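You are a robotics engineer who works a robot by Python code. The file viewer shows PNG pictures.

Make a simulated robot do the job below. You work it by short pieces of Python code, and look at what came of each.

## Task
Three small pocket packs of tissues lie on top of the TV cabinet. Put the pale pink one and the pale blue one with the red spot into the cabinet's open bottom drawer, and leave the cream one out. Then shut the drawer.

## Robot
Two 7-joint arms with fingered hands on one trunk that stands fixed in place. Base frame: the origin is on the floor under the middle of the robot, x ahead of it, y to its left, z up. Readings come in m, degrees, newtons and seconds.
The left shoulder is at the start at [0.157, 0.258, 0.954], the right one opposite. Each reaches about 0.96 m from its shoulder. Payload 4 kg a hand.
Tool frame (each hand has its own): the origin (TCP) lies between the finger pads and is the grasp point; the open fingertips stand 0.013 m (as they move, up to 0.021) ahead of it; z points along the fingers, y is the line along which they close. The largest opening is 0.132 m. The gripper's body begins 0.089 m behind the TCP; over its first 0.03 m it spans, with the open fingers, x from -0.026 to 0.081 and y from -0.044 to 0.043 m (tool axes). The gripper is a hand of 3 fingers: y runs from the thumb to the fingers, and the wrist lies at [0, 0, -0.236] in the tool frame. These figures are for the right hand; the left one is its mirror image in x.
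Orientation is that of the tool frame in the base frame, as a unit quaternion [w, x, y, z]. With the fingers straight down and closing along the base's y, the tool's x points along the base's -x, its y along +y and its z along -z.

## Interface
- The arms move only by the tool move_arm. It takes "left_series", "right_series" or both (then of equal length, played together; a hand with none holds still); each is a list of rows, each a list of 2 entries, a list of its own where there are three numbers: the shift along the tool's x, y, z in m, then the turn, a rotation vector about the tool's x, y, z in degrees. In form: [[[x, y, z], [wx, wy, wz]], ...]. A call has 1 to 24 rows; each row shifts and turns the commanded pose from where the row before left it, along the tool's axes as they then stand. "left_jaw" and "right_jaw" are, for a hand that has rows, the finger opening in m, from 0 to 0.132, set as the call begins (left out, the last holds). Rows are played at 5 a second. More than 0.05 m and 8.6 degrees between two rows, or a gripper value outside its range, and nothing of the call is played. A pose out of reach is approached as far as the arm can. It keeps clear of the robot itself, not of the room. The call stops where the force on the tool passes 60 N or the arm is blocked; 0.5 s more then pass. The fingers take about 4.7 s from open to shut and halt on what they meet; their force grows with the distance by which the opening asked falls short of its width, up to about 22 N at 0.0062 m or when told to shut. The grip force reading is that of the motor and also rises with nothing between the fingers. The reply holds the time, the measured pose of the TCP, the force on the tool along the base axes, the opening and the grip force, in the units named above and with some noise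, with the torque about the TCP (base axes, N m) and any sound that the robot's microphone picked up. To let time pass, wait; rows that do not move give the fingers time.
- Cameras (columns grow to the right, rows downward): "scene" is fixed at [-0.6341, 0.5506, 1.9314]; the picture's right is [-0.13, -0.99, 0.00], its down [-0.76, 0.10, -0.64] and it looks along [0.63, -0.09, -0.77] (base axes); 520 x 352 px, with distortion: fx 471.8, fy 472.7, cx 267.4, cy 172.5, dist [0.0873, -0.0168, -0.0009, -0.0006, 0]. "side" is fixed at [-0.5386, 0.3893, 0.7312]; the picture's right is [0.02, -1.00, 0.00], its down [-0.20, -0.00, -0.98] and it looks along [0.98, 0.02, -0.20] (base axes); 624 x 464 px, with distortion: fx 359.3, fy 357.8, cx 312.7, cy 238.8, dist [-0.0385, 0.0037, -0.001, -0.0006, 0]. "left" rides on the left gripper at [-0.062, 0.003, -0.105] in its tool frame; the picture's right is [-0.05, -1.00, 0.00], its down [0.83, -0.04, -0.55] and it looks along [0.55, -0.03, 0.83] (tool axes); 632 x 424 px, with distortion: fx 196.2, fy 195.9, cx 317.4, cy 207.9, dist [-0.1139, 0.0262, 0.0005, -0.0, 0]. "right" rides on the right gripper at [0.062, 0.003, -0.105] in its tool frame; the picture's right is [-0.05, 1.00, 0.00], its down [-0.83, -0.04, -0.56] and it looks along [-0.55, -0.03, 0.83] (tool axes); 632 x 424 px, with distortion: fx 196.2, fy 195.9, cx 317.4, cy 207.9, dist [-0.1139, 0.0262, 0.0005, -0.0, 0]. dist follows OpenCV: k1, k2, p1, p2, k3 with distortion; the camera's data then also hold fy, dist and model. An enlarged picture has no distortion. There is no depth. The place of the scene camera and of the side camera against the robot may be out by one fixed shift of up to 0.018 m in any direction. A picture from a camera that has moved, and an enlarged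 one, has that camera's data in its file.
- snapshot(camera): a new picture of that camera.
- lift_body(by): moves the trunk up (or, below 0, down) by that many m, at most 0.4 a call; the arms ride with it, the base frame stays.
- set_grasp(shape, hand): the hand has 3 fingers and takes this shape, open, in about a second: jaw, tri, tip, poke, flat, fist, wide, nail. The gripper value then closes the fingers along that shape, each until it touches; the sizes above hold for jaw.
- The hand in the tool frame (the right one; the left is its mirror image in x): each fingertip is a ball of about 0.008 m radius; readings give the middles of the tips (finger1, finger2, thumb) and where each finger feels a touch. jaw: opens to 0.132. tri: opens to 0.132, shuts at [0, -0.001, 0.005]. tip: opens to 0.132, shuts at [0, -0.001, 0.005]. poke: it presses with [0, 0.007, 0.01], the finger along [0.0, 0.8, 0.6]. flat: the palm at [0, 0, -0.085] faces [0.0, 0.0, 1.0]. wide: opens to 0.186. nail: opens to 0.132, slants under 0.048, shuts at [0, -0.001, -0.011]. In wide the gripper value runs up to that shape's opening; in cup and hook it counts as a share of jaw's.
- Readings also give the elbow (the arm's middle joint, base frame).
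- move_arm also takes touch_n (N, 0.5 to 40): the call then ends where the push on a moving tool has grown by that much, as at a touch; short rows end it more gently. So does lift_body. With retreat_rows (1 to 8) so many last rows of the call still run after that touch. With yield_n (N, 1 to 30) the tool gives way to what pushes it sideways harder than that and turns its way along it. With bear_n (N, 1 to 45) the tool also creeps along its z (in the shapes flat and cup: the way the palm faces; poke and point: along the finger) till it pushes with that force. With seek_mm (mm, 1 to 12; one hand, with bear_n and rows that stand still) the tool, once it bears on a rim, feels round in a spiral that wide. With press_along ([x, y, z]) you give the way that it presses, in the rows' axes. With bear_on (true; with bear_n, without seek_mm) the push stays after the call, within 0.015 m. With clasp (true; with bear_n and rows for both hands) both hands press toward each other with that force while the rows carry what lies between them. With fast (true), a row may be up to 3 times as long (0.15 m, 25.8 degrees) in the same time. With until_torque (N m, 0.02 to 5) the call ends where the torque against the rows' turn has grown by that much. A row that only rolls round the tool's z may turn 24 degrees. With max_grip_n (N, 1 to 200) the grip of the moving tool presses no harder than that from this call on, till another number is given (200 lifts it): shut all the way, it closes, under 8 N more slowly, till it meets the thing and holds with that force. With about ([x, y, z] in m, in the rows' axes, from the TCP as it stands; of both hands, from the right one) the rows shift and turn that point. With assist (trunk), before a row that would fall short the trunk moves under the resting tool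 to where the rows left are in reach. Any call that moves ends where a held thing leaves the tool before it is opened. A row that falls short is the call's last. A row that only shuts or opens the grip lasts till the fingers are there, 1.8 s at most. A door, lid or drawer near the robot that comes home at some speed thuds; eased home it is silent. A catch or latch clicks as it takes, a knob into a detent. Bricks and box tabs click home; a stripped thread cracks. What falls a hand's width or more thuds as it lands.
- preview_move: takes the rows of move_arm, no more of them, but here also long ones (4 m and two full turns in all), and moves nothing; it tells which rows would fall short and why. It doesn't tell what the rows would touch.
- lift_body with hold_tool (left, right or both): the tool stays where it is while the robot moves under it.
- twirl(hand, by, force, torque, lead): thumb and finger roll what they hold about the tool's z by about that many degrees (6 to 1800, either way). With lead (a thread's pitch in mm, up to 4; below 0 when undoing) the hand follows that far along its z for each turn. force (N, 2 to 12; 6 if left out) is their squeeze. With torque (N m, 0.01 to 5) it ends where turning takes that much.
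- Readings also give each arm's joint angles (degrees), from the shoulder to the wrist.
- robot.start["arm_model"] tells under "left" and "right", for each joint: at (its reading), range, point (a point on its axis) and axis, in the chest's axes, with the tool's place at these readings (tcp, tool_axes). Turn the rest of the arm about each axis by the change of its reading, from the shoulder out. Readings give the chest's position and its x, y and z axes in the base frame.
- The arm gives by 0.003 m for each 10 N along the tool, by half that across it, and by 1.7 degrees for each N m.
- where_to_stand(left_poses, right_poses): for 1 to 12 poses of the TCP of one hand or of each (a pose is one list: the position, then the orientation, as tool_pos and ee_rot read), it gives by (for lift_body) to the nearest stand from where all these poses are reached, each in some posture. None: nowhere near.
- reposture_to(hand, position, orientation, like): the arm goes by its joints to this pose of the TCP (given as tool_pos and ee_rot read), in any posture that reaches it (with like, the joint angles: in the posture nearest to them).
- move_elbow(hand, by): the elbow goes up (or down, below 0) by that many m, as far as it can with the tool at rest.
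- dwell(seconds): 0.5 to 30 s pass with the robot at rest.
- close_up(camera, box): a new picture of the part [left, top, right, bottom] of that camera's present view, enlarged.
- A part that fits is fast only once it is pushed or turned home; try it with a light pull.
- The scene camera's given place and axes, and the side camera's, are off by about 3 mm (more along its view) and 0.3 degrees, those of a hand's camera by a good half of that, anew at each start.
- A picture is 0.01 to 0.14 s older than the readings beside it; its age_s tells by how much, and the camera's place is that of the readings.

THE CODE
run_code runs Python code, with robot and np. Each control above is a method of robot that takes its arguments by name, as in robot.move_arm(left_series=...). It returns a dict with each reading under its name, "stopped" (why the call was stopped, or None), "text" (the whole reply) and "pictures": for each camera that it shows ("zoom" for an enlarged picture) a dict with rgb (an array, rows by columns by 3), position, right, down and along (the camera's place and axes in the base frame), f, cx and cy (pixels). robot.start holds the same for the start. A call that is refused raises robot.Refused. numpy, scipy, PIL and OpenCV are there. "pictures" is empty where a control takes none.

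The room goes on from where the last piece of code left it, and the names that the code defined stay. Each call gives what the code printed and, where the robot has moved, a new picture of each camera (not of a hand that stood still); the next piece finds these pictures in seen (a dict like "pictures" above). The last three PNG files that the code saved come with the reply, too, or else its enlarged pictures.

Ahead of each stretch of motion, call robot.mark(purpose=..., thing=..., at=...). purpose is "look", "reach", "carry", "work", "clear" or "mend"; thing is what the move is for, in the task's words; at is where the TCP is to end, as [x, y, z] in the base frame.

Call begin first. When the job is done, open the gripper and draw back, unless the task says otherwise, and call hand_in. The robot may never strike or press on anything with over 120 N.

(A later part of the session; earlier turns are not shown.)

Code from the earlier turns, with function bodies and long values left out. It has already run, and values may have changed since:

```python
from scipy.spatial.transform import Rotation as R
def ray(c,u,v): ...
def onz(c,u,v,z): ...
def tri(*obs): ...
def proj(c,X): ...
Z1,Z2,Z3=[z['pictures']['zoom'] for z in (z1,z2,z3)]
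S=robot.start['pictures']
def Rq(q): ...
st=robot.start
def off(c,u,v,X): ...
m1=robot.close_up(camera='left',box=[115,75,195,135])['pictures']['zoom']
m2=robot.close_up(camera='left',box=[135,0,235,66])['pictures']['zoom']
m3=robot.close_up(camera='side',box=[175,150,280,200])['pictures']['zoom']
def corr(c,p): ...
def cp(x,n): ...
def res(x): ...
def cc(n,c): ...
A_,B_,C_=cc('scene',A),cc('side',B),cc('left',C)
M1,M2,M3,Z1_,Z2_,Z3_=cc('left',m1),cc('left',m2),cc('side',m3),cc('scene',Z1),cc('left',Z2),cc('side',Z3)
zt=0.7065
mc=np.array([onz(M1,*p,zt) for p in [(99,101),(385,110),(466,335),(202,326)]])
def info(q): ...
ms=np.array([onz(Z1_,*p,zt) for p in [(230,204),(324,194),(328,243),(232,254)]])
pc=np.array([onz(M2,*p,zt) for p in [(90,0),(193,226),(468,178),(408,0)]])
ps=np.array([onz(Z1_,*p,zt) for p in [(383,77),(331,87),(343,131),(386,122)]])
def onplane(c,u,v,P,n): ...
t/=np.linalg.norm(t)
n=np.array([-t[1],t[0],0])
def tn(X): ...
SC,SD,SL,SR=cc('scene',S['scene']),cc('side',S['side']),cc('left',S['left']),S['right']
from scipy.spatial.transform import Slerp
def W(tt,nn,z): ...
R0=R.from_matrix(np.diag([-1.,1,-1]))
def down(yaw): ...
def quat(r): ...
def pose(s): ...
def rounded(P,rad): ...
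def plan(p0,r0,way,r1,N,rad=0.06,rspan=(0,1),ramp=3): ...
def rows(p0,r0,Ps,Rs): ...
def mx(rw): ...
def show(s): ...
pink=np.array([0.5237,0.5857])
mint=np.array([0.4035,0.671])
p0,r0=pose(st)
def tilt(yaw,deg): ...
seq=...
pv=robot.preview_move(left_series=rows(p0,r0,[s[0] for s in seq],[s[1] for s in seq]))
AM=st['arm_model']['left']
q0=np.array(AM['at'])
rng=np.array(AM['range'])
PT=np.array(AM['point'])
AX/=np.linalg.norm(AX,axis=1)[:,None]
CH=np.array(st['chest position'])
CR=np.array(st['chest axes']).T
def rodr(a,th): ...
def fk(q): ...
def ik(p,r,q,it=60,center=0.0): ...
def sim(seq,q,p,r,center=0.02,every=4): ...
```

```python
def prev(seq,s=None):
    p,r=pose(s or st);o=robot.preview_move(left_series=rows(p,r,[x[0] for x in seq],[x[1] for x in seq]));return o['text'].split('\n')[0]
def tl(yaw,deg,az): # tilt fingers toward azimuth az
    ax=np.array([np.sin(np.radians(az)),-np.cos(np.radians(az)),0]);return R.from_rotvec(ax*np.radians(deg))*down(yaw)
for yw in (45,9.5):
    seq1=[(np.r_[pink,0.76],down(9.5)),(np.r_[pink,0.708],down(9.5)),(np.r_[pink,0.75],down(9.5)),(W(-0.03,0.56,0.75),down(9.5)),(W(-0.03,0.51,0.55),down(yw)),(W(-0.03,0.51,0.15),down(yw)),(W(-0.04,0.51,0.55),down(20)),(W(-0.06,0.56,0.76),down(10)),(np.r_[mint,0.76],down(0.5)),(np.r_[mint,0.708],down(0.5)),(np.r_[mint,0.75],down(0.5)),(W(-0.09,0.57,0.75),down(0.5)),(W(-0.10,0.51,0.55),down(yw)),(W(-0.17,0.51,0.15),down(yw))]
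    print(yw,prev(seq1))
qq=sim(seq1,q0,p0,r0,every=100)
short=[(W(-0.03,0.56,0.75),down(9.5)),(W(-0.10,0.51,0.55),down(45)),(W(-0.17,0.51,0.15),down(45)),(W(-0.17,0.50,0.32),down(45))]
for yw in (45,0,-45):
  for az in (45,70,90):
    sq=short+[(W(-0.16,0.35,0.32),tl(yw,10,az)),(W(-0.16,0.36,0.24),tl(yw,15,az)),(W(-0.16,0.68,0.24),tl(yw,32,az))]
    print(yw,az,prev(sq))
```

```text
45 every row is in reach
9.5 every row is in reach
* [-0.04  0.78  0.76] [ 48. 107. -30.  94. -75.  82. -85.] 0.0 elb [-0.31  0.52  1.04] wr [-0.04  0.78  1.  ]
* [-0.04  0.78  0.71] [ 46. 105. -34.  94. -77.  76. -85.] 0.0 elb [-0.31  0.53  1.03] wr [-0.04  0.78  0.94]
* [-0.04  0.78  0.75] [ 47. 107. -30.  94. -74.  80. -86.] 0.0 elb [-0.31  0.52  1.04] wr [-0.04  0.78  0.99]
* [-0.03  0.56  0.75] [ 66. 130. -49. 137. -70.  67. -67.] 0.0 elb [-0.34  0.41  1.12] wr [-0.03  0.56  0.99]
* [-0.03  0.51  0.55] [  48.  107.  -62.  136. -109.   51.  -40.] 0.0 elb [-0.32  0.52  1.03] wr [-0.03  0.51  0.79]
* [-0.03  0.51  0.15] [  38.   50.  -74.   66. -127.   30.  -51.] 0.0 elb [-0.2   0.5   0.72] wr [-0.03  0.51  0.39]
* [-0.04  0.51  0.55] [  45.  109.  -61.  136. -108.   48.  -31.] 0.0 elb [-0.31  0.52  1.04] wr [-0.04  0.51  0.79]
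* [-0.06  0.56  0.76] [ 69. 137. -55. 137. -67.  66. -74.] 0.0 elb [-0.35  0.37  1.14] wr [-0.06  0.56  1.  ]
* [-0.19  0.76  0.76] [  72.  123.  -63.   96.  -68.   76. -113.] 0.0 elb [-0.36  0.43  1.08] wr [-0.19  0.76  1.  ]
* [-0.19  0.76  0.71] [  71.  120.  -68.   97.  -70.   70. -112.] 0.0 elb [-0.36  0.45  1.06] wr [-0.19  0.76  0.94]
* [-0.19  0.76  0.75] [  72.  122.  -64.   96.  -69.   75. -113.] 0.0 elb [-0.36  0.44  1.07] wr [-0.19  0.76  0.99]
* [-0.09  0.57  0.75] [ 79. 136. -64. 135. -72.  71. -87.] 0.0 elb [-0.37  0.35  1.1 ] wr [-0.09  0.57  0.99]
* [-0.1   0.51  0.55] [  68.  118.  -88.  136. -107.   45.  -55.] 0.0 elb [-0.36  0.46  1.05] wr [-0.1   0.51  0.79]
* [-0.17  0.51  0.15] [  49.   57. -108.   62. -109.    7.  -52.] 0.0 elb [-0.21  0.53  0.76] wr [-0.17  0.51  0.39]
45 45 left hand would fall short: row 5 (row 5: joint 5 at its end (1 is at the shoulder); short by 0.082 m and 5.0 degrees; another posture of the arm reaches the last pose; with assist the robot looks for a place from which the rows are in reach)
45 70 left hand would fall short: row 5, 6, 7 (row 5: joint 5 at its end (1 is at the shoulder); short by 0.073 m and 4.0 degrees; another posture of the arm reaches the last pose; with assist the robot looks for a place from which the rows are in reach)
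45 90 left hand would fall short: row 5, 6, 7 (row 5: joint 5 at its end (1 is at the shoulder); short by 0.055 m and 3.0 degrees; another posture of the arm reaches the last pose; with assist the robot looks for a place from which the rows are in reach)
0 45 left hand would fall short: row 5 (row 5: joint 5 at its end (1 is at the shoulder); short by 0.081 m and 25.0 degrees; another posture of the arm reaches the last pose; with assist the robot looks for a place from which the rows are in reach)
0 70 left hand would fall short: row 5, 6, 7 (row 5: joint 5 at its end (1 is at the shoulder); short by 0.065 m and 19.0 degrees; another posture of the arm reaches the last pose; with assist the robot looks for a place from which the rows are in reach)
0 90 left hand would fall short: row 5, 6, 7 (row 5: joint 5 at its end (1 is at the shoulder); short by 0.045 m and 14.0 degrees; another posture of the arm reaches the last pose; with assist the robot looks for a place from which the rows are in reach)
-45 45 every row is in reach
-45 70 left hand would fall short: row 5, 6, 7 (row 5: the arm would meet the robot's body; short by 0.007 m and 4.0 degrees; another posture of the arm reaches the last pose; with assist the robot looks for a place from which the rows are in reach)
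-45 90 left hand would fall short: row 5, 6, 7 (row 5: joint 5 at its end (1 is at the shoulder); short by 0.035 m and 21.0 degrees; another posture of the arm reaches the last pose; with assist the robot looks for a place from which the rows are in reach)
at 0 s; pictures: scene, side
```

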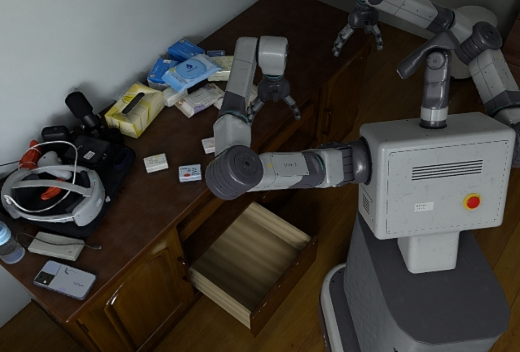

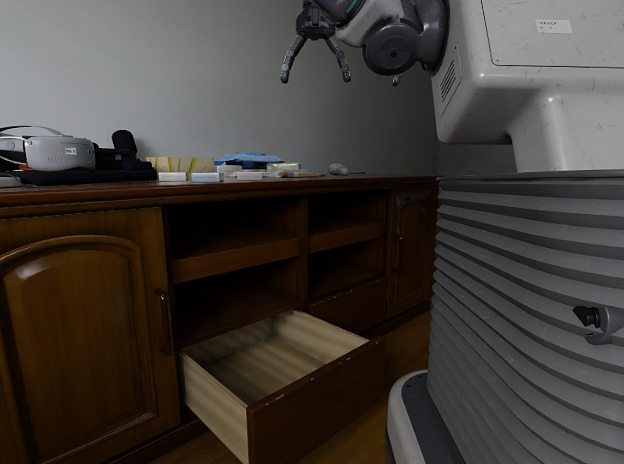

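```python
cmd=[p0.copy(),r0]
def go(way,r1,N,rad=0.06,rspan=(0,1),ramp=3,dry=False,**kw):
    global last
    Ps,Rs=plan(cmd[0],cmd[1],way,r1,N,rad,rspan,ramp);rw=rows(cmd[0],cmd[1],Ps,Rs)
    if dry:
        print(mx(rw),robot.preview_move(left_series=rw)['text'].split('\n')[0]);return Ps,Rs
    last=robot.move_arm(left_series=rw,**kw)
    if last['stopped']: cmd[0],cmd[1]=pose(last)
    else: cmd[0],cmd[1]=Ps[-1].copy(),Rs[-1]
    return last
robot.mark(purpose='reach',thing='pale pink pack of tissues',at=[*pink,0.708])
s=go([np.r_[pink,0.81],np.r_[pink,0.76]],down(9.5),11,rad=0.07,left_jaw=0.096);show(s)
```

```text
stopped None
time_s 3.5
left_tool_pos [0.5247, 0.5854, 0.7634]
left_ee_rot [0.001, -0.082, 0.997, -0.001]
left_wrist_force [0.1, 0.0, 0.1]
left_ft_torque [0.02, 0.0, 0.02]
left_gripper_width 0.0958
left_grasp_force 0.0
left_shape jaw
left_fingertips [[-0.0123, 0.0559, 0.0051], [0.0123, 0.0561, 0.0048], [-0.0002, -0.0575, 0.0037]]
left_joint angles [50.0, 107.8, -31.1, 94.4, -74.1, 81.9, -85.5]
left_elbow [0.1446, 0.5869, 1.0473]
left joints allow a turn about the tool's z of [80.0, -280.0]
trunk travel left (down, up) [-0.033, 0.429]
chest position [0.1265, 0.003, 0.9695]
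chest axes [[0.8907, -0.0011, -0.4546], [0.0, 1.0, -0.0025], [0.4546, 0.0022, 0.8907]]
at 3 s; pictures: scene, left, side
```

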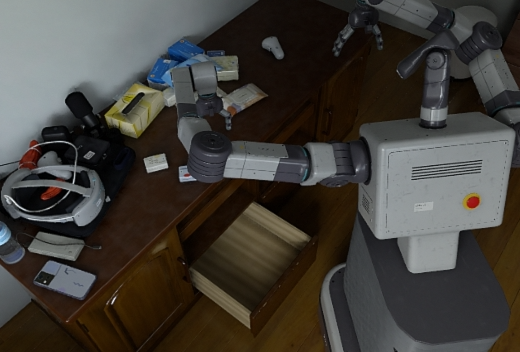

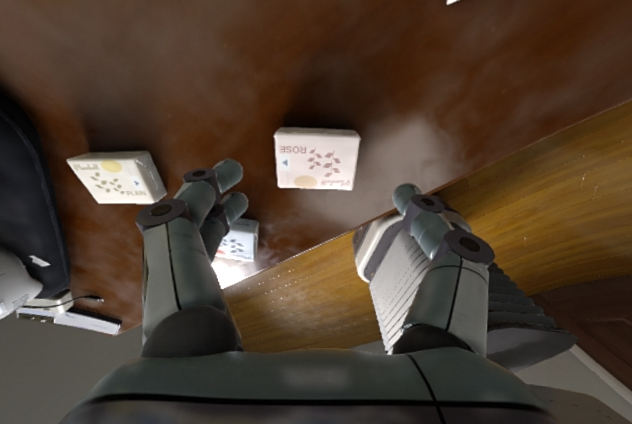

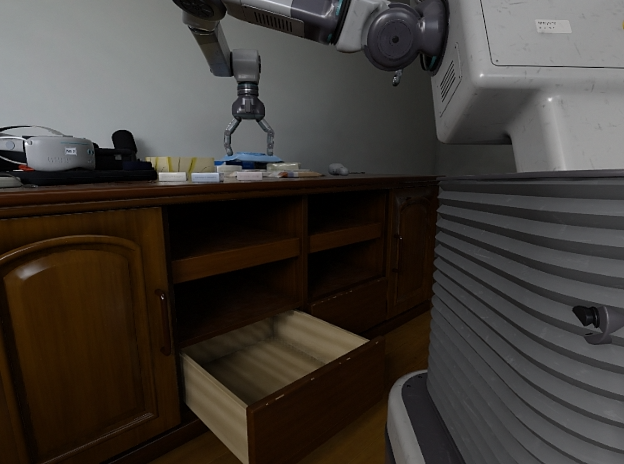

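```python
o=robot.close_up(camera='left',box=[250,110,385,200]);print(o['text']);k1=o['pictures']['zoom'];print(k1['position'],seen['left']['position'],s['pictures']['left']['position'] if s['pictures'] else None)
L=seen['left']
for uv in [(630,100),(520,149),(440,187),(300,250)]: print('edge',tn(onz(L,*uv,0.68)))
print(cmd[0])
```

```text
4.46 times; it has an f, cx and cy of its own
[0.5855 0.5978 0.8661] [0.5855 0.5978 0.8661] None
edge [0.2222 0.6789 0.68  ]
edge [0.1437 0.6796 0.68  ]
edge [0.0545 0.6815 0.68  ]
edge [-0.1318  0.6869  0.68  ]
[0.5237 0.5857 0.76  ]
at 3 s; pictures: 030_zoom.png
```

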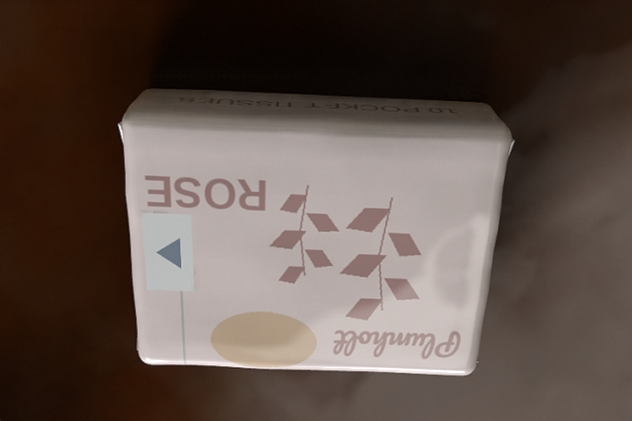

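```python
print(tri((k1,171,253),(m2,154,68)),tri((k1,263,339),(m2,272,168)))
K1=cc('left',k1)
print(tri((K1,171,253),(M2,154,68)))
for K in (k1,K1):
    q=np.array([onz(K,*p,0.7065) for p in [(122,122),(510,140),(474,376),(140,364)]]);print(q.mean(0));info(q)
```

```text
(array([0.5204, 0.6114, 0.7052]), [0.0003, 0.0003]) (array([0.5055, 0.591 , 0.7042]), [0.0006, 0.0006])
(array([0.5193, 0.6127, 0.7068]), [0.0005, 0.0005])
[0.5255 0.5846 0.7065]
   0.0683 -80.2
   0.0473 -169.5
   0.0688 100.0
   0.0475 9.8
[0.5241 0.5856 0.7065]
   0.069 -80.1
   0.0478 -169.5
   0.0696 100.0
   0.0481 9.8
at 3 s; pictures: none, as the robot has not moved
```

```python
s=go([np.array([0.524,0.5855,0.700])],down(10),5,ramp=2);show(s)
if abs(s['left_tool_pos'][2]-0.701)<0.004 and abs(s['left_wrist_force'][2])<3:
    s=robot.move_arm(left_series=[[[0,0,0],[0,0,0]]]*2,left_jaw=0.055,max_grip_n=8);show(s)
```

```text
stopped None
time_s 4.9
left_tool_pos [0.5237, 0.5858, 0.7029]
left_ee_rot [0.0, -0.086, 0.996, 0.002]
left_wrist_force [0.5, -0.2, -0.6]
left_ft_torque [0.01, 0.0, -0.01]
left_gripper_width 0.0958
left_grasp_force 0.0
left_shape jaw
left_fingertips [[-0.0123, 0.0559, 0.0051], [0.0123, 0.0561, 0.0048], [-0.0002, -0.0575, 0.0037]]
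left_joint angles [47.6, 105.5, -35.5, 94.9, -76.6, 75.1, -84.3]
left_elbow [0.1548, 0.5904, 1.0324]
left joints allow a turn about the tool's z of [80.0, -290.0]
trunk travel left (down, up) [-0.033, 0.429]
chest position [0.1266, 0.0032, 0.9694]
chest axes [[0.8906, -0.0012, -0.4548], [0.0, 1.0, -0.0026], [0.4548, 0.0023, 0.8906]]
stopped None
time_s 6.8
left_tool_pos [0.5231, 0.5861, 0.704]
left_ee_rot [0.001, -0.086, 0.996, 0.002]
left_wrist_force [-0.4, 1.0, 0.4]
left_mean force [-0.13, 0.08, 0.25]
left_ft_torque [-0.02, 0.01, -0.04]
left_gripper_width 0.0489
left_grasp_force 1.4
left_shape jaw
left_fingertips [[-0.0117, 0.028, 0.005], [0.0122, 0.0284, 0.005], [-0.0001, -0.0375, 0.0043]]
left_joint angles [47.7, 105.7, -35.7, 95.0, -76.5, 74.9, -84.3]
left_elbow [0.154, 0.589, 1.032]
left joints allow a turn about the tool's z of [80.0, -290.0]
trunk travel left (down, up) [-0.033, 0.429]
chest position [0.1265, 0.0031, 0.9694]
chest axes [[0.8906, -0.0012, -0.4547], [0.0, 1.0, -0.0026], [0.4547, 0.0023, 0.8906]]
at 7 s; pictures: scene, left, side
```

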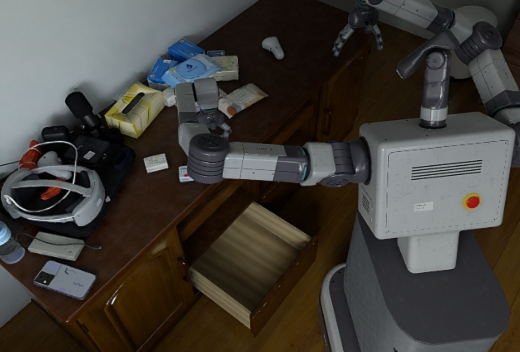

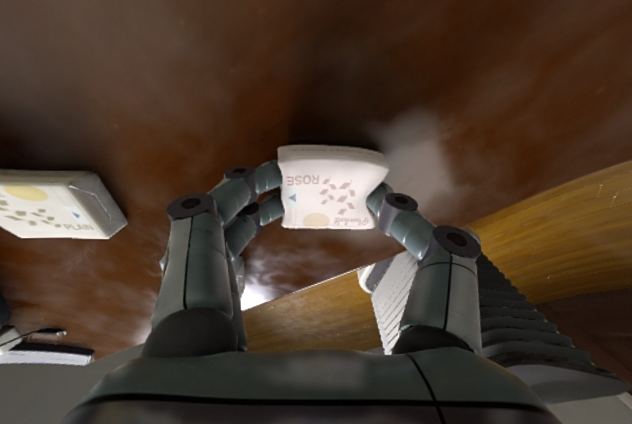

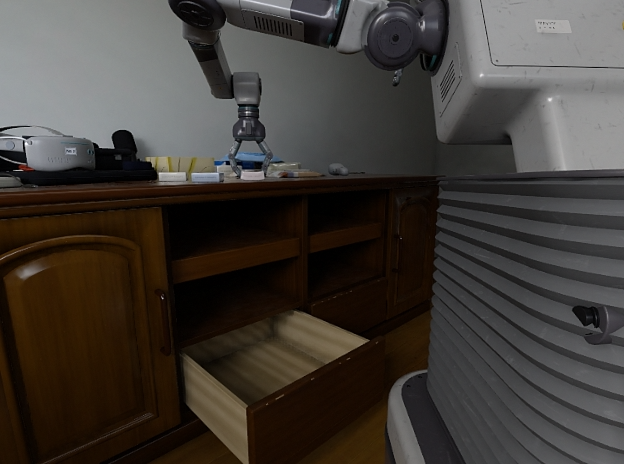

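```python
print(s['text'])
robot.close_up(camera='side',box=[200,130,304,200]);robot.close_up(camera='left',box=[220,110,440,260])
```

```text
time_s: 6.8
left_tool_pos: [0.5231, 0.5861, 0.704]
left_ee_rot: [0.001, -0.086, 0.996, 0.002]
left_wrist_force: [-0.4, 1.0, 0.4]
left_mean force: [-0.13, 0.08, 0.25]
left_ft_torque: [-0.02, 0.01, -0.04]
left_gripper_width: 0.0489
left_grasp_force: 1.4
left_shape: jaw
left_fingertips: [[-0.0117, 0.028, 0.005], [0.0122, 0.0284, 0.005], [-0.0001, -0.0375, 0.0043]]
left_joint angles: [47.7, 105.7, -35.7, 95.0, -76.5, 74.9, -84.3]
left_elbow: [0.154, 0.589, 1.032]
right_tool_pos: [0.621, 0.0783, 0.9751]
right_ee_rot: [-0.001, 0.0, 1.0, -0.001]
right_wrist_force: [0.1, 0.0, -1.0]
right_mean force: [0.06, -0.02, 0.08]
right_ft_torque: [0.03, -0.01, 0.0]
right_gripper_width: 0.132
right_grasp_force: 0.0
right_shape: jaw
right_fingertips: [[0.0121, 0.0749, 0.0054], [-0.0122, 0.0735, 0.0046], [0.0001, -0.0751, 0.0043]]
right_joint angles: [131.1, 2.6, -66.6, 81.0, 101.5, -115.4, -6.1]
right_elbow: [0.4828, -0.2449, 1.0496]
left joints allow a turn about the tool's z of: [80.0, -290.0]
trunk travel left (down, up): [-0.033, 0.429]
chest position: [0.1265, 0.0031, 0.9694]
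chest axes: [[0.8906, -0.0012, -0.4547], [0.0, 1.0, -0.0026], [0.4547, 0.0023, 0.8906]]
at 7 s; pictures: 034_zoom.png, 035_zoom.png
```

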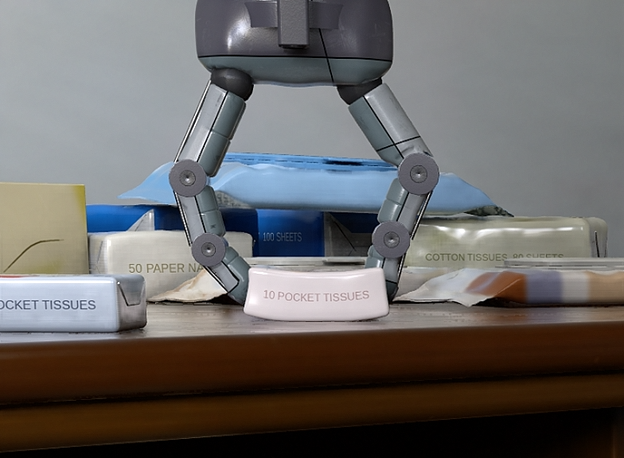

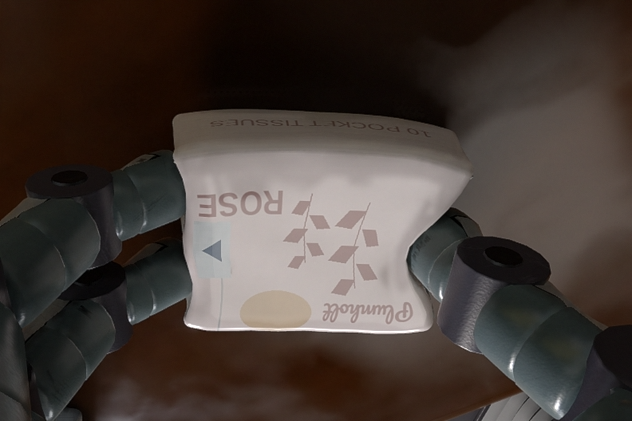

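```python
P1=W(-0.04,0.51,0.147)
robot.mark(purpose='carry',thing='pale pink pack of tissues',at=P1.tolist())
s=go([cmd[0]+[0,0,0.045],W(-0.04,0.745,0.748)],down(10),6,rad=0.03,ramp=2);show(s)
robot.close_up(camera='side',box=[205,115,309,185]);
```

```text
stopped None
time_s 8.6
left_tool_pos [0.498, 0.5536, 0.7504]
left_ee_rot [0.0, -0.088, 0.996, -0.001]
left_wrist_force [0.0, 0.1, -0.5]
left_ft_torque [-0.01, -0.04, 0.01]
left_gripper_width 0.0499
left_grasp_force 0.7
left_shape jaw
left_fingertips [[-0.0123, 0.0289, 0.0044], [0.0118, 0.0295, 0.0046], [-0.0005, -0.0392, 0.0037]]
left_joint angles [53.0, 113.4, -38.1, 103.4, -71.4, 75.9, -81.6]
left_elbow [0.1292, 0.5783, 1.0691]
left joints allow a turn about the tool's z of [90.0, -280.0]
trunk travel left (down, up) [-0.033, 0.429]
chest position [0.1264, 0.003, 0.9694]
chest axes [[0.8907, -0.0011, -0.4546], [0.0, 1.0, -0.0025], [0.4546, 0.0022, 0.8907]]
at 9 s; pictures: scene, left, side, 037_zoom.png
```

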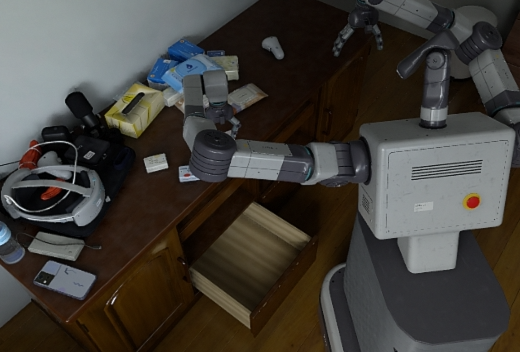

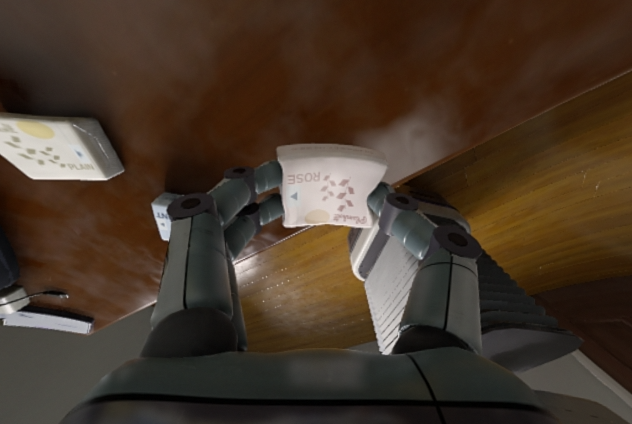

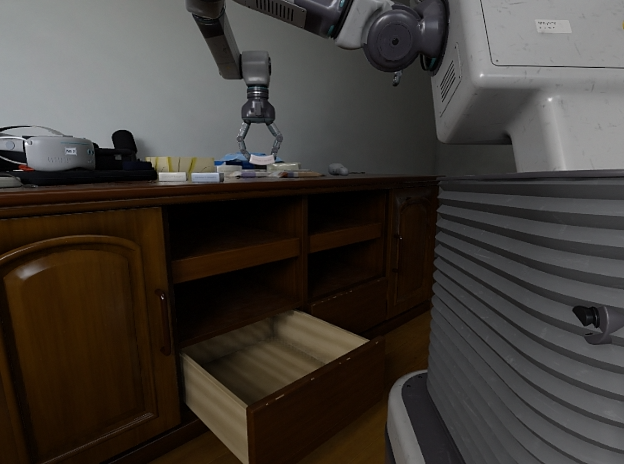

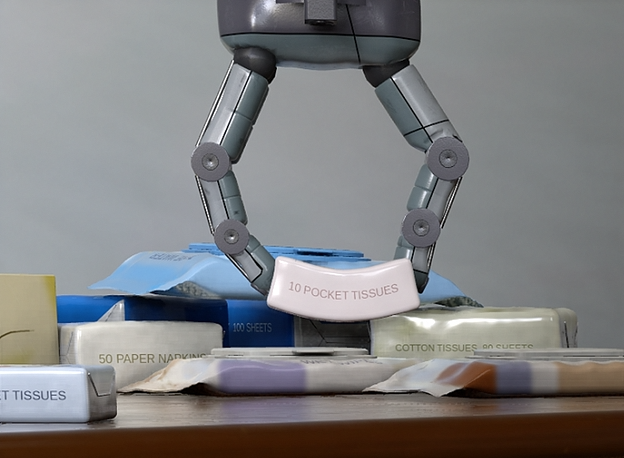

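```python
s=robot.dwell(seconds=1.0);print(s['time_s'],s['left_gripper_width'],s['left_grasp_force'],s['left_fingertips'],s['left_tool_pos'])
robot.close_up(camera='side',box=[205,115,309,185]);robot.close_up(camera='left',box=[220,110,440,260]);
```

```text
9.7 0.0499 0.3 [[-0.0123, 0.0289, 0.0044], [0.0118, 0.0295, 0.0046], [-0.0005, -0.0392, 0.0037]] [0.4982, 0.5537, 0.7501]
at 11 s; pictures: scene, side, 040_zoom.png, 041_zoom.png
```

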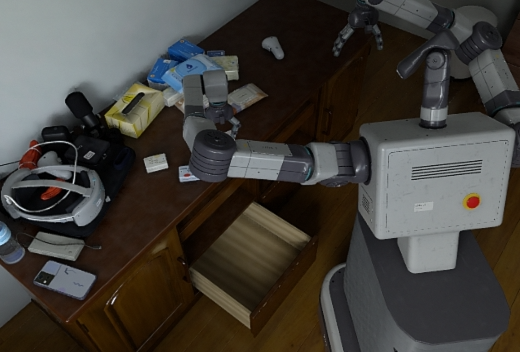

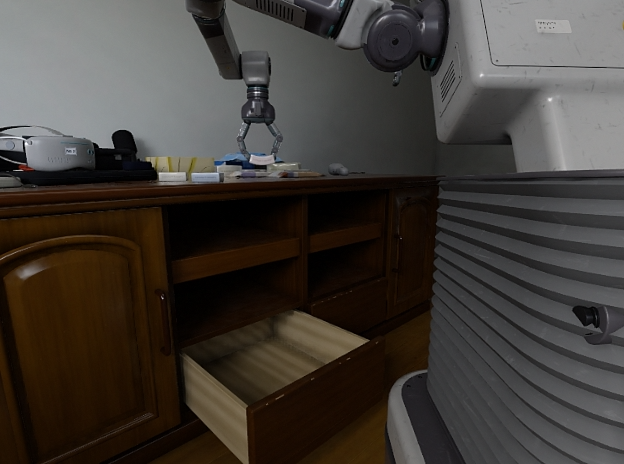

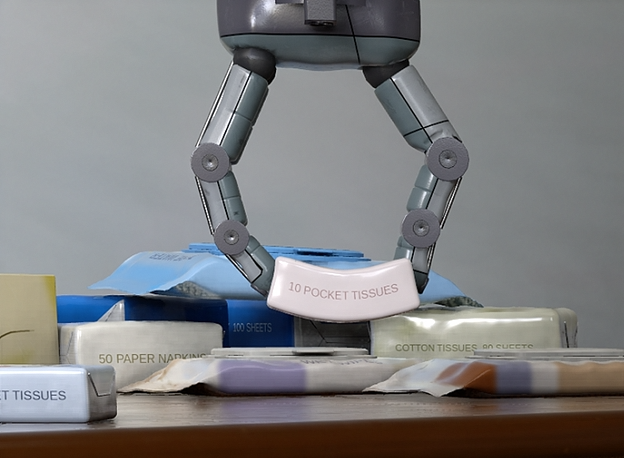

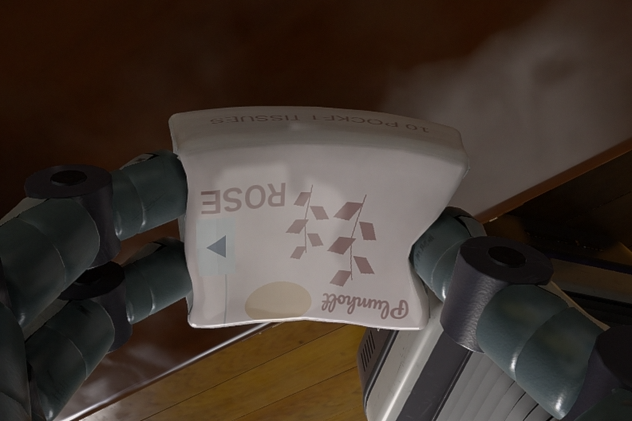

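```python
way=[W(-0.04,0.55,0.748),W(-0.04,0.51,0.55),W(-0.04,0.51,0.195)]
Ps,Rs=plan(cmd[0],cmd[1],way,down(45),24,0.09,(0.15,0.85),3)
rw=rows(cmd[0],cmd[1],Ps,Rs);tx=robot.preview_move(left_series=rw)['text'];print(mx(rw),tx)
if 'every row' in tx:
    s=go(way,down(45),24,rad=0.09,rspan=(0.15,0.85));show(s)
    d1=robot.close_up(camera='side',box=[220,260,380,400])['pictures']['zoom']
```

```text
(np.float64(0.03383159055618457), np.float64(2.333333333333341)) every row is in reach
left fingertips at the last pose, as now bent (base frame): [[0.321, 0.418, 0.191], [0.304, 0.401, 0.191], [0.361, 0.362, 0.192]]
stopped None
time_s 17.5
left_tool_pos [0.3345, 0.3901, 0.1964]
left_ee_rot [0.001, -0.381, 0.925, 0.0]
left_wrist_force [0.1, 0.2, 0.0]
left_ft_torque [-0.02, -0.04, 0.0]
left_gripper_width 0.0499
left_grasp_force 1.0
left_shape jaw
left_fingertips [[-0.0123, 0.0289, 0.0044], [0.0118, 0.0295, 0.0046], [-0.0005, -0.0392, 0.0037]]
left_joint angles [35.8, 58.8, -70.9, 79.5, -131.5, 33.9, -9.3]
left_elbow [0.1988, 0.5332, 0.7551]
left joints allow a turn about the tool's z of [210.0, -240.0]
trunk travel left (down, up) [-0.033, 0.429]
chest position [0.1265, 0.0025, 0.9692]
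chest axes [[0.8905, -0.0009, -0.4549], [0.0, 1.0, -0.002], [0.4549, 0.0018, 0.8905]]
at 18 s; pictures: scene, left, side, 045_zoom.png
```

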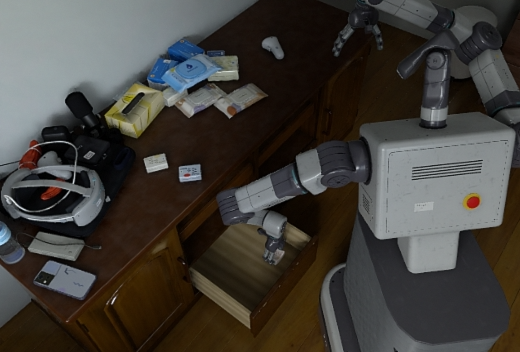

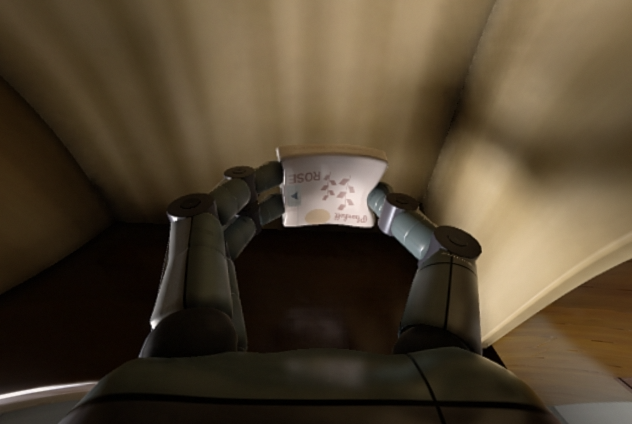

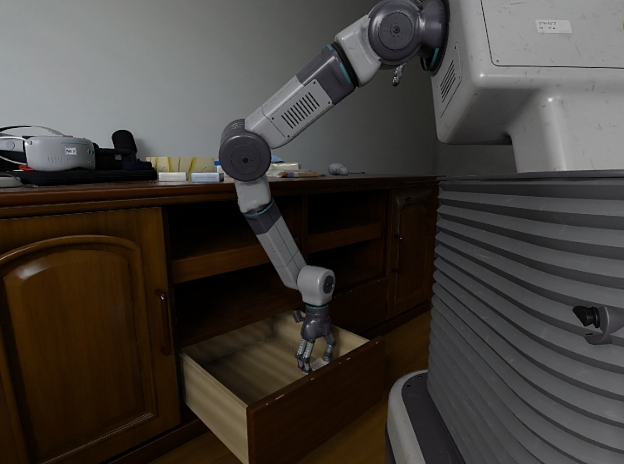

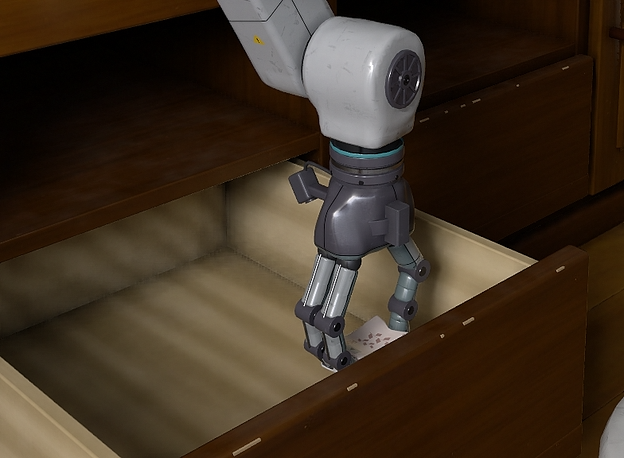

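```python
L=cc('left',seen['left']);L=seen['left'];D1=cc('side',d1)
for z in (0.11,0.12,0.13,0.14):
    print(z,'hand far',[tn(onz(L,*uv,z))[0].round(4) for uv in [(488,20),(461,100),(430,180)]],'fixed far',[tn(onz(c,*uv,z))[0].round(4) for c,uv in [(B_,(287,136)),(B_,(410,202)),(D1,(226,248)),(A_,(243,56)),(A_,(380,143))]],
      'near',[tn(onz(L,*uv,z))[0].round(4) for uv in [(0,76),(108,212)]],'front',[tn(onz(L,*uv,z))[1].round(4) for uv in [(130,222),(160,223)]],[tn(onz(C_,*uv,z))[1].round(4) for uv in [(316,346),(444,228)]])
print(tn(s['left_elbow']))
```

```text
0.11 hand far [np.float64(0.0869), np.float64(0.0892), np.float64(0.0865)] fixed far [np.float64(0.0944), np.float64(0.0958), np.float64(0.0901), np.float64(0.0864), np.float64(0.0889)] near [np.float64(-0.3104), np.float64(-0.3129)] front [np.float64(0.4132), np.float64(0.4143)] [np.float64(0.4154), np.float64(0.4163)]
0.12 hand far [np.float64(0.0801), np.float64(0.0823), np.float64(0.0797)] fixed far [np.float64(0.0822), np.float64(0.0836), np.float64(0.0781), np.float64(0.0813), np.float64(0.0838)] near [np.float64(-0.2963), np.float64(-0.2987)] front [np.float64(0.4217), np.float64(0.4227)] [np.float64(0.4173), np.float64(0.4182)]
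0.13 hand far [np.float64(0.0733), np.float64(0.0754), np.float64(0.0729)] fixed far [np.float64(0.0701), np.float64(0.0715), np.float64(0.066), np.float64(0.0762), np.float64(0.0787)] near [np.float64(-0.2822), np.float64(-0.2844)] front [np.float64(0.4302), np.float64(0.4311)] [np.float64(0.4192), np.float64(0.4201)]
0.14 hand far [np.float64(0.0665), np.float64(0.0685), np.float64(0.0662)] fixed far [np.float64(0.058), np.float64(0.0593), np.float64(0.054), np.float64(0.0711), np.float64(0.0736)] near [np.float64(-0.2681), np.float64(-0.2702)] front [np.float64(0.4386), np.float64(0.4395)] [np.float64(0.4212), np.float64(0.4221)]
[-0.237   0.5173  0.7551]
at 18 s; pictures: none, as the robot has not moved
```

```python
s=go([W(-0.04,0.51,0.141)],down(45),6,ramp=2);print(s['left_tool_pos'],s['left_wrist_force'],s['stopped'],s['left_gripper_width'])
robot.mark(purpose='clear',thing='pale pink pack of tissues',at=W(-0.04,0.51,0.141).tolist())
s=robot.move_arm(left_series=[[[0,0,0],[0,0,0]]],left_jaw=0.092);show(s)
```

```text
[0.3352, 0.3903, 0.1423] [0.3, 0.2, 0.1] None 0.0499
stopped None
time_s 20.3
left_tool_pos [0.3342, 0.39, 0.1435]
left_ee_rot [0.001, -0.381, 0.924, 0.0]
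left_wrist_force [0.5, -0.1, 0.6]
left_mean force [0.06, -0.13, -0.27]
left_ft_torque [0.03, 0.04, -0.04]
left_gripper_width 0.0913
left_grasp_force 0.1
left_shape jaw
left_fingertips [[-0.0119, 0.0541, 0.0049], [0.0125, 0.054, 0.0057], [0.0004, -0.0559, 0.0036]]
left_joint angles [36.0, 50.2, -71.8, 65.0, -127.3, 28.7, -16.9]
left_elbow [0.2045, 0.4991, 0.7198]
left joints allow a turn about the tool's z of [210.0, -240.0]
trunk travel left (down, up) [-0.033, 0.429]
chest position [0.1284, 0.0024, 0.9704]
chest axes [[0.8905, -0.0009, -0.4549], [0.0, 1.0, -0.0019], [0.4549, 0.0017, 0.8905]]
at 20 s; pictures: scene, left, side
```

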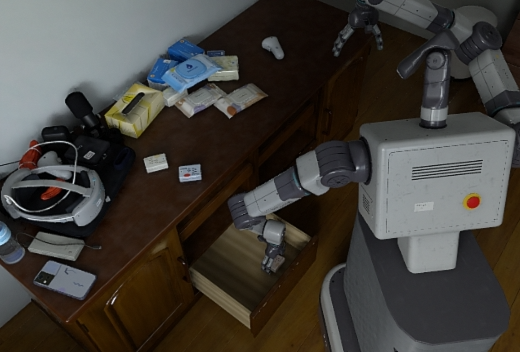

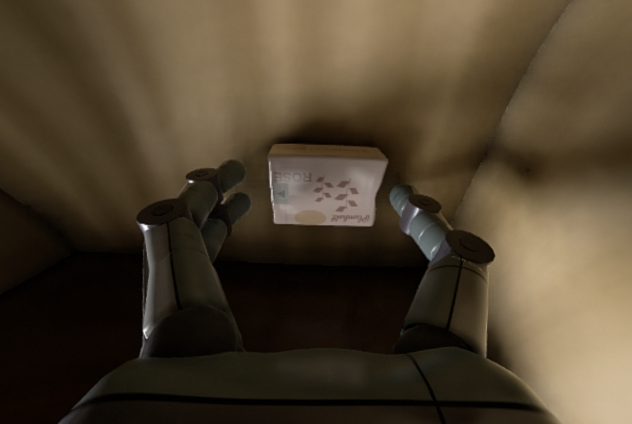

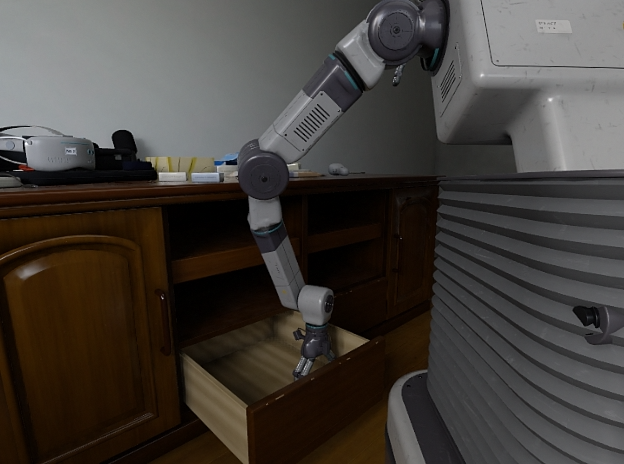

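```python
way=[W(-0.04,0.51,0.55),W(-0.05,0.55,0.765),np.r_[mint,0.765],np.r_[mint,0.745]]
Ps,Rs=plan(cmd[0],cmd[1],way,down(90.5),24,[0.09,0.09,0.04],(0.3,0.92),3)
rw=rows(cmd[0],cmd[1],Ps,Rs);tx=robot.preview_move(left_series=rw)['text'];print(mx(rw),tx)
if 'every row' in tx:
    robot.mark(purpose='reach',thing='pale blue pack of tissues with the red spot',at=[*mint,0.70])
    s=go(way,down(90.5),24,rad=[0.09,0.09,0.04],rspan=(0.3,0.92),left_jaw=0.084);show(s)
    k2=robot.close_up(camera='left',box=[240,105,400,215])['pictures']['zoom']
```

```text
(np.float64(0.04025585164309215), np.float64(3.4247311827957096)) every row is in reach
left fingertips at the last pose, as now bent (base frame): [[0.35, 0.682, 0.742], [0.35, 0.658, 0.742], [0.46, 0.671, 0.743]]
stopped None
time_s 26.3
left_tool_pos [0.4044, 0.6712, 0.7461]
left_ee_rot [0.001, 0.711, -0.703, 0.0]
left_wrist_force [0.2, 0.5, 0.4]
left_ft_torque [0.01, 0.03, 0.02]
left_gripper_width 0.0839
left_grasp_force 0.1
left_shape jaw
left_fingertips [[-0.0127, 0.05, 0.0046], [0.0124, 0.0503, 0.0047], [0.0002, -0.0503, 0.0046]]
left_joint angles [64.3, 125.7, -61.8, 97.8, -63.5, 69.8, -24.6]
left_elbow [0.0607, 0.5487, 1.1035]
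left joints allow a turn about the tool's z of [150.0, -220.0]
trunk travel left (down, up) [-0.033, 0.429]
chest position [0.1265, 0.0034, 0.9691]
chest axes [[0.8907, -0.0012, -0.4546], [0.0, 1.0, -0.0026], [0.4546, 0.0023, 0.8907]]
at 26 s; pictures: scene, left, side, 052_zoom.png
```

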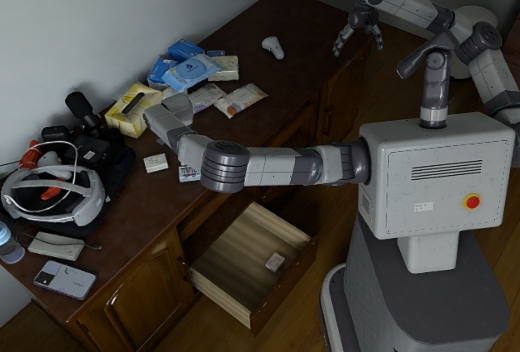

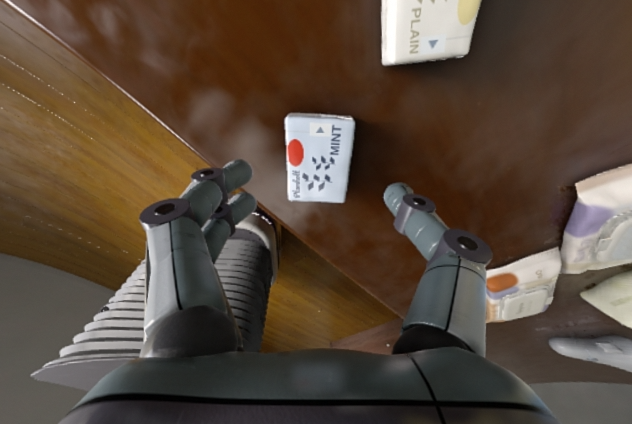

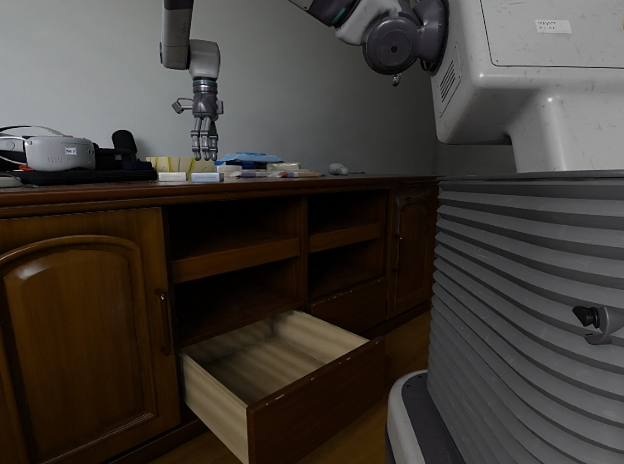

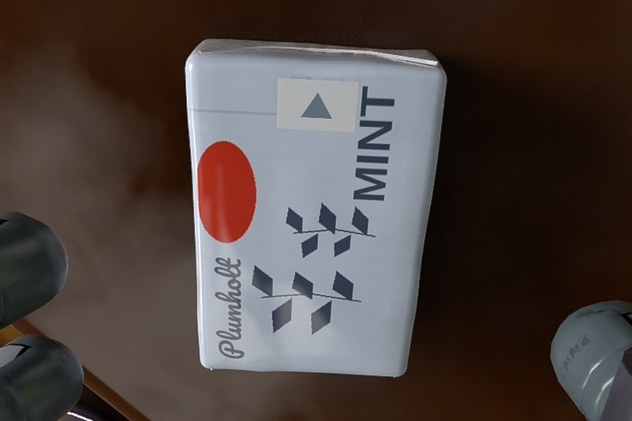

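```python
q=np.array([onz(k2,*p,0.7055) for p in [(186,54),(446,66),(406,377),(201,368)]]);print(q.mean(0));info(q)
if np.linalg.norm(q.mean(0)[:2]-mint)<0.004:
    s=go([np.r_[mint,0.6985]],down(90.5),4,ramp=2);print(s['left_tool_pos'],s['left_wrist_force'],s['stopped'])
    s=robot.move_arm(left_series=[[[0,0,0],[0,0,0]]]*2,left_jaw=0.040,max_grip_n=8);show(s)
    robot.close_up(camera='left',box=[220,110,440,260]);
```

```text
[0.405  0.6758 0.7055]
   0.0487 1.2
   0.0691 -88.2
   0.0494 -179.3
   0.0687 91.2
at 26 s; pictures: none, as the robot has not moved
```

```python
mint=np.array([0.404,0.673])
s=go([np.r_[mint,0.699]],down(90.8),4,ramp=2);print(s['left_tool_pos'],s['left_wrist_force'],s['stopped'])
s=robot.move_arm(left_series=[[[0,0,0],[0,0,0]]]*2,left_jaw=0.040,max_grip_n=8);show(s)
robot.close_up(camera='left',box=[220,110,440,260]);
```

```text
[0.4046, 0.6714, 0.7008] [0.1, -0.3, 0.1] None
stopped None
time_s 29.6
left_tool_pos [0.4047, 0.6715, 0.701]
left_ee_rot [0.001, 0.711, -0.703, 0.0]
left_wrist_force [0.7, 0.4, -0.2]
left_mean force [-0.13, -0.02, -0.07]
left_ft_torque [-0.02, -0.01, 0.0]
left_gripper_width 0.0344
left_grasp_force 1.7
left_shape jaw
left_fingertips [[-0.0122, 0.0243, 0.0052], [0.0119, 0.0243, 0.0048], [0.0, -0.0265, 0.0041]]
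left_joint angles [64.1, 122.1, -65.8, 97.4, -65.9, 65.2, -23.6]
left_elbow [0.0739, 0.5624, 1.0847]
left joints allow a turn about the tool's z of [150.0, -230.0]
trunk travel left (down, up) [-0.033, 0.429]
chest position [0.1268, 0.0016, 0.9707]
chest axes [[0.8911, -0.0012, -0.4538], [0.0, 1.0, -0.0027], [0.4538, 0.0024, 0.8911]]
at 30 s; pictures: scene, left, side, 056_zoom.png
```

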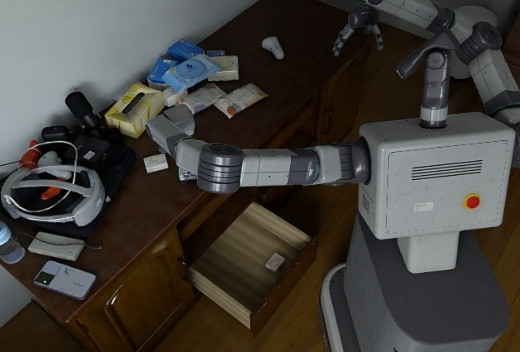

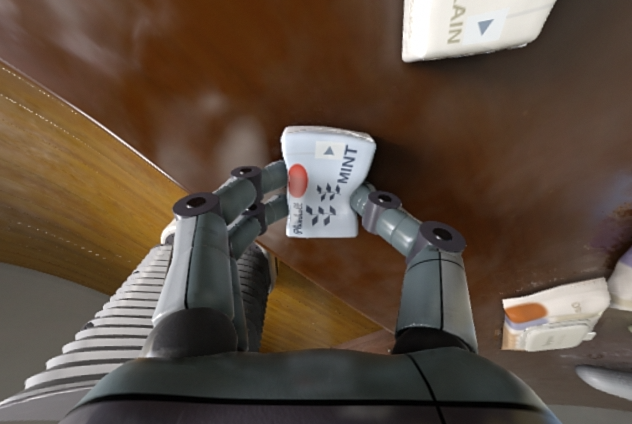

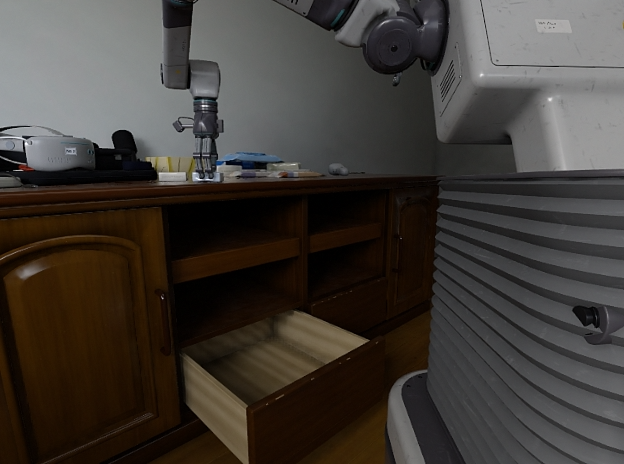

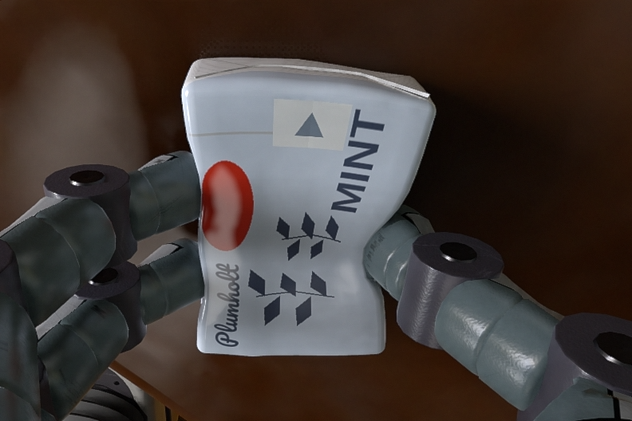

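```python
rs=np.random.RandomState(0)
def sols(P,Rr,N=60):
    out=[]
    for i in range(N):
        q=np.array([rs.uniform(-40,90),rs.uniform(10,100),rs.uniform(-140,20),rs.uniform(60,120),rs.uniform(-160,160),rs.uniform(-70,70),rs.uniform(-150,150)])
        q,e=ik(P,Rr,q,60)
        if e<1e-3: out.append(q)
    return out
SH=fk(q0)[2][1]
def swiv(q):
    F=fk(q);e=tn(F[2][3]-(SH+F[2][5])/2);return np.degrees(np.arctan2(e[1],-e[0]))
for nm,P,Rr in [('start',W(-0.14,0.36,0.24),tl(45,10,45)),('end',W(-0.14,0.68,0.24),tl(45,30,45))]:
    print(nm)
    so=[q for q in sols(P,Rr) if abs(swiv(q))<100]
    for q in sorted(so,key=lambda q:(q[5]>0,swiv(q))): print(round(swiv(q)),q.round(0),tn(fk(q)[2][3]).round(2))
```

```text
start
-81 [-25. -23.  18. 105.  -3. -40. 108.] [-0.15  0.04  0.73]
-81 [-25. -23.  18. 105.  -3. -40. 108.] [-0.15  0.04  0.73]
-81 [-25. -23.  18. 105.  -3. -40. 108.] [-0.15  0.04  0.73]
-75 [-27. -18.  14. 105.  -5. -39. 116.] [-0.17  0.05  0.74]
-62 [-31.  -8.   6. 104.  -8. -38. 131.] [-0.23  0.07  0.75]
-57 [-32.  -4.   3. 104. -10. -38. 138.] [-0.25  0.09  0.75]
-50 [-33.   1.  -1. 103. -12. -37. 146.] [-0.27  0.1   0.75]
-39 [-34.  11.  -7. 103. -15. -37. 160.] [-0.31  0.14  0.76]
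-29 [-33.  19. -13. 102. -18. -38. 172.] [-0.33  0.18  0.77]
-29 [-33.  19. -13. 102. -18. -38. 172.] [-0.33  0.18  0.77]
-29 [-33.  19. -13. 102. -18. -38. 172.] [-0.33  0.18  0.77]
-15 [ -32.   31.  -21.  102.  -21.  -39. -172.] [-0.36  0.24  0.77]
6 [ -24.   47.  -37.  101.  -24.  -42. -149.] [-0.36  0.34  0.78]
18 [ -16.   54.  -50.  101.  -25.  -43. -138.] [-0.35  0.38  0.78]
19 [ -14.   55.  -52.  101.  -25.  -44. -137.] [-0.35  0.39  0.78]
22 [ -11.   57.  -56.  101.  -25.  -44. -134.] [-0.34  0.4   0.78]
25 [  -8.   58.  -60.  101.  -25.  -45. -131.] [-0.34  0.41  0.78]
25 [  -8.   58.  -60.  101.  -25.  -45. -131.] [-0.34  0.42  0.78]
29 [  -3.   60.  -67.  101.  -25.  -45. -127.] [-0.33  0.43  0.78]
34 [   5.   62.  -77.  101.  -25.  -46. -122.] [-0.32  0.45  0.78]
36 [   8.   62.  -80.  101.  -25.  -47. -121.] [-0.31  0.46  0.78]
44 [  22.   64.  -98.  101.  -24.  -48. -113.] [-0.29  0.49  0.78]
46 [  25.   64. -101.  101.  -24.  -49. -112.] [-0.28  0.49  0.78]
51 [  35.   63. -113.  101.  -23.  -50. -107.] [-0.27  0.51  0.77]
64 [  53.   59. -136.  101.  -22.  -52.  -96.] [-0.22  0.54  0.77]
65 [  55.   58. -138.  101.  -22.  -52.  -94.] [-0.21  0.54  0.77]
67 [  57.   57. -140.  101.  -22.  -52.  -93.] [-0.21  0.54  0.77]
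69 [  59.   56. -143.  101.  -21.  -53.  -91.] [-0.2   0.55  0.77]
71 [  62.   54. -147.  102.  -21.  -53.  -89.] [-0.19  0.55  0.77]
-79 [ -25.  -23.   36.  101. -157.   40. -100.] [-0.15  0.05  0.73]
-68 [ -29.  -15.   29.  102. -159.   39.  -88.] [-0.2   0.06  0.74]
end
-91 [ 11.  -8.  38.  83.  -0. -36.  98.] [-0.1   0.23  0.62]
-85 [  8.  -4.  33.  83.  -1. -35. 105.] [-0.12  0.23  0.62]
-80 [  6.  -2.  29.  83.  -1. -35. 110.] [-0.14  0.23  0.63]
-47 [ -5.  18.   7.  81.  -8. -31. 148.] [-0.25  0.27  0.66]
-43 [ -6.  22.   4.  81.  -9. -31. 154.] [-0.26  0.28  0.67]
-42 [ -6.  22.   3.  81.  -9. -31. 155.] [-0.26  0.29  0.67]
-38 [ -6.  25.   1.  81. -10. -31. 159.] [-0.27  0.3   0.68]
-38 [ -6.  26.  -0.  81. -10. -31. 161.] [-0.27  0.3   0.68]
-29 [ -7.  32.  -7.  81. -13. -31. 172.] [-0.29  0.32  0.7 ]
-29 [ -7.  32.  -7.  81. -13. -31. 172.] [-0.29  0.32  0.7 ]
-29 [ -7.  32.  -7.  81. -13. -31. 172.] [-0.29  0.32  0.7 ]
4 [   2.   57.  -41.   79.  -20.  -32. -144.] [-0.31  0.44  0.76]
9 [   6.   60.  -48.   79.  -21.  -32. -138.] [-0.3   0.46  0.77]
15 [  12.   63.  -57.   79.  -21.  -33. -132.] [-0.3   0.48  0.78]
20 [  18.   65.  -66.   79.  -22.  -33. -127.] [-0.29  0.49  0.78]
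23 [  24.   66.  -74.   79.  -22.  -34. -123.] [-0.28  0.5   0.79]
26 [  27.   67.  -79.   79.  -22.  -34. -121.] [-0.28  0.51  0.79]
27 [  29.   67.  -81.   79.  -22.  -34. -120.] [-0.28  0.51  0.79]
29 [  33.   67.  -87.   79.  -22.  -34. -117.] [-0.27  0.52  0.8 ]
31 [  36.   68.  -90.   79.  -22.  -34. -116.] [-0.27  0.52  0.8 ]
38 [  49.   68. -107.   79.  -22.  -35. -109.] [-0.25  0.54  0.8 ]
39 [  49.   68. -107.   79.  -22.  -35. -108.] [-0.25  0.54  0.8 ]
43 [  56.   67. -117.   79.  -22.  -36. -104.] [-0.24  0.55  0.81]
44 [  57.   67. -119.   79.  -22.  -36. -104.] [-0.24  0.56  0.81]
61 [  77.   61. -147.   79.  -22.  -38.  -89.] [-0.19  0.58  0.82]
-68 [   3.    3.   41.   79. -158.   33.  -94.] [-0.18  0.24  0.64]
at 30 s; pictures: none, as the robot has not moved
```

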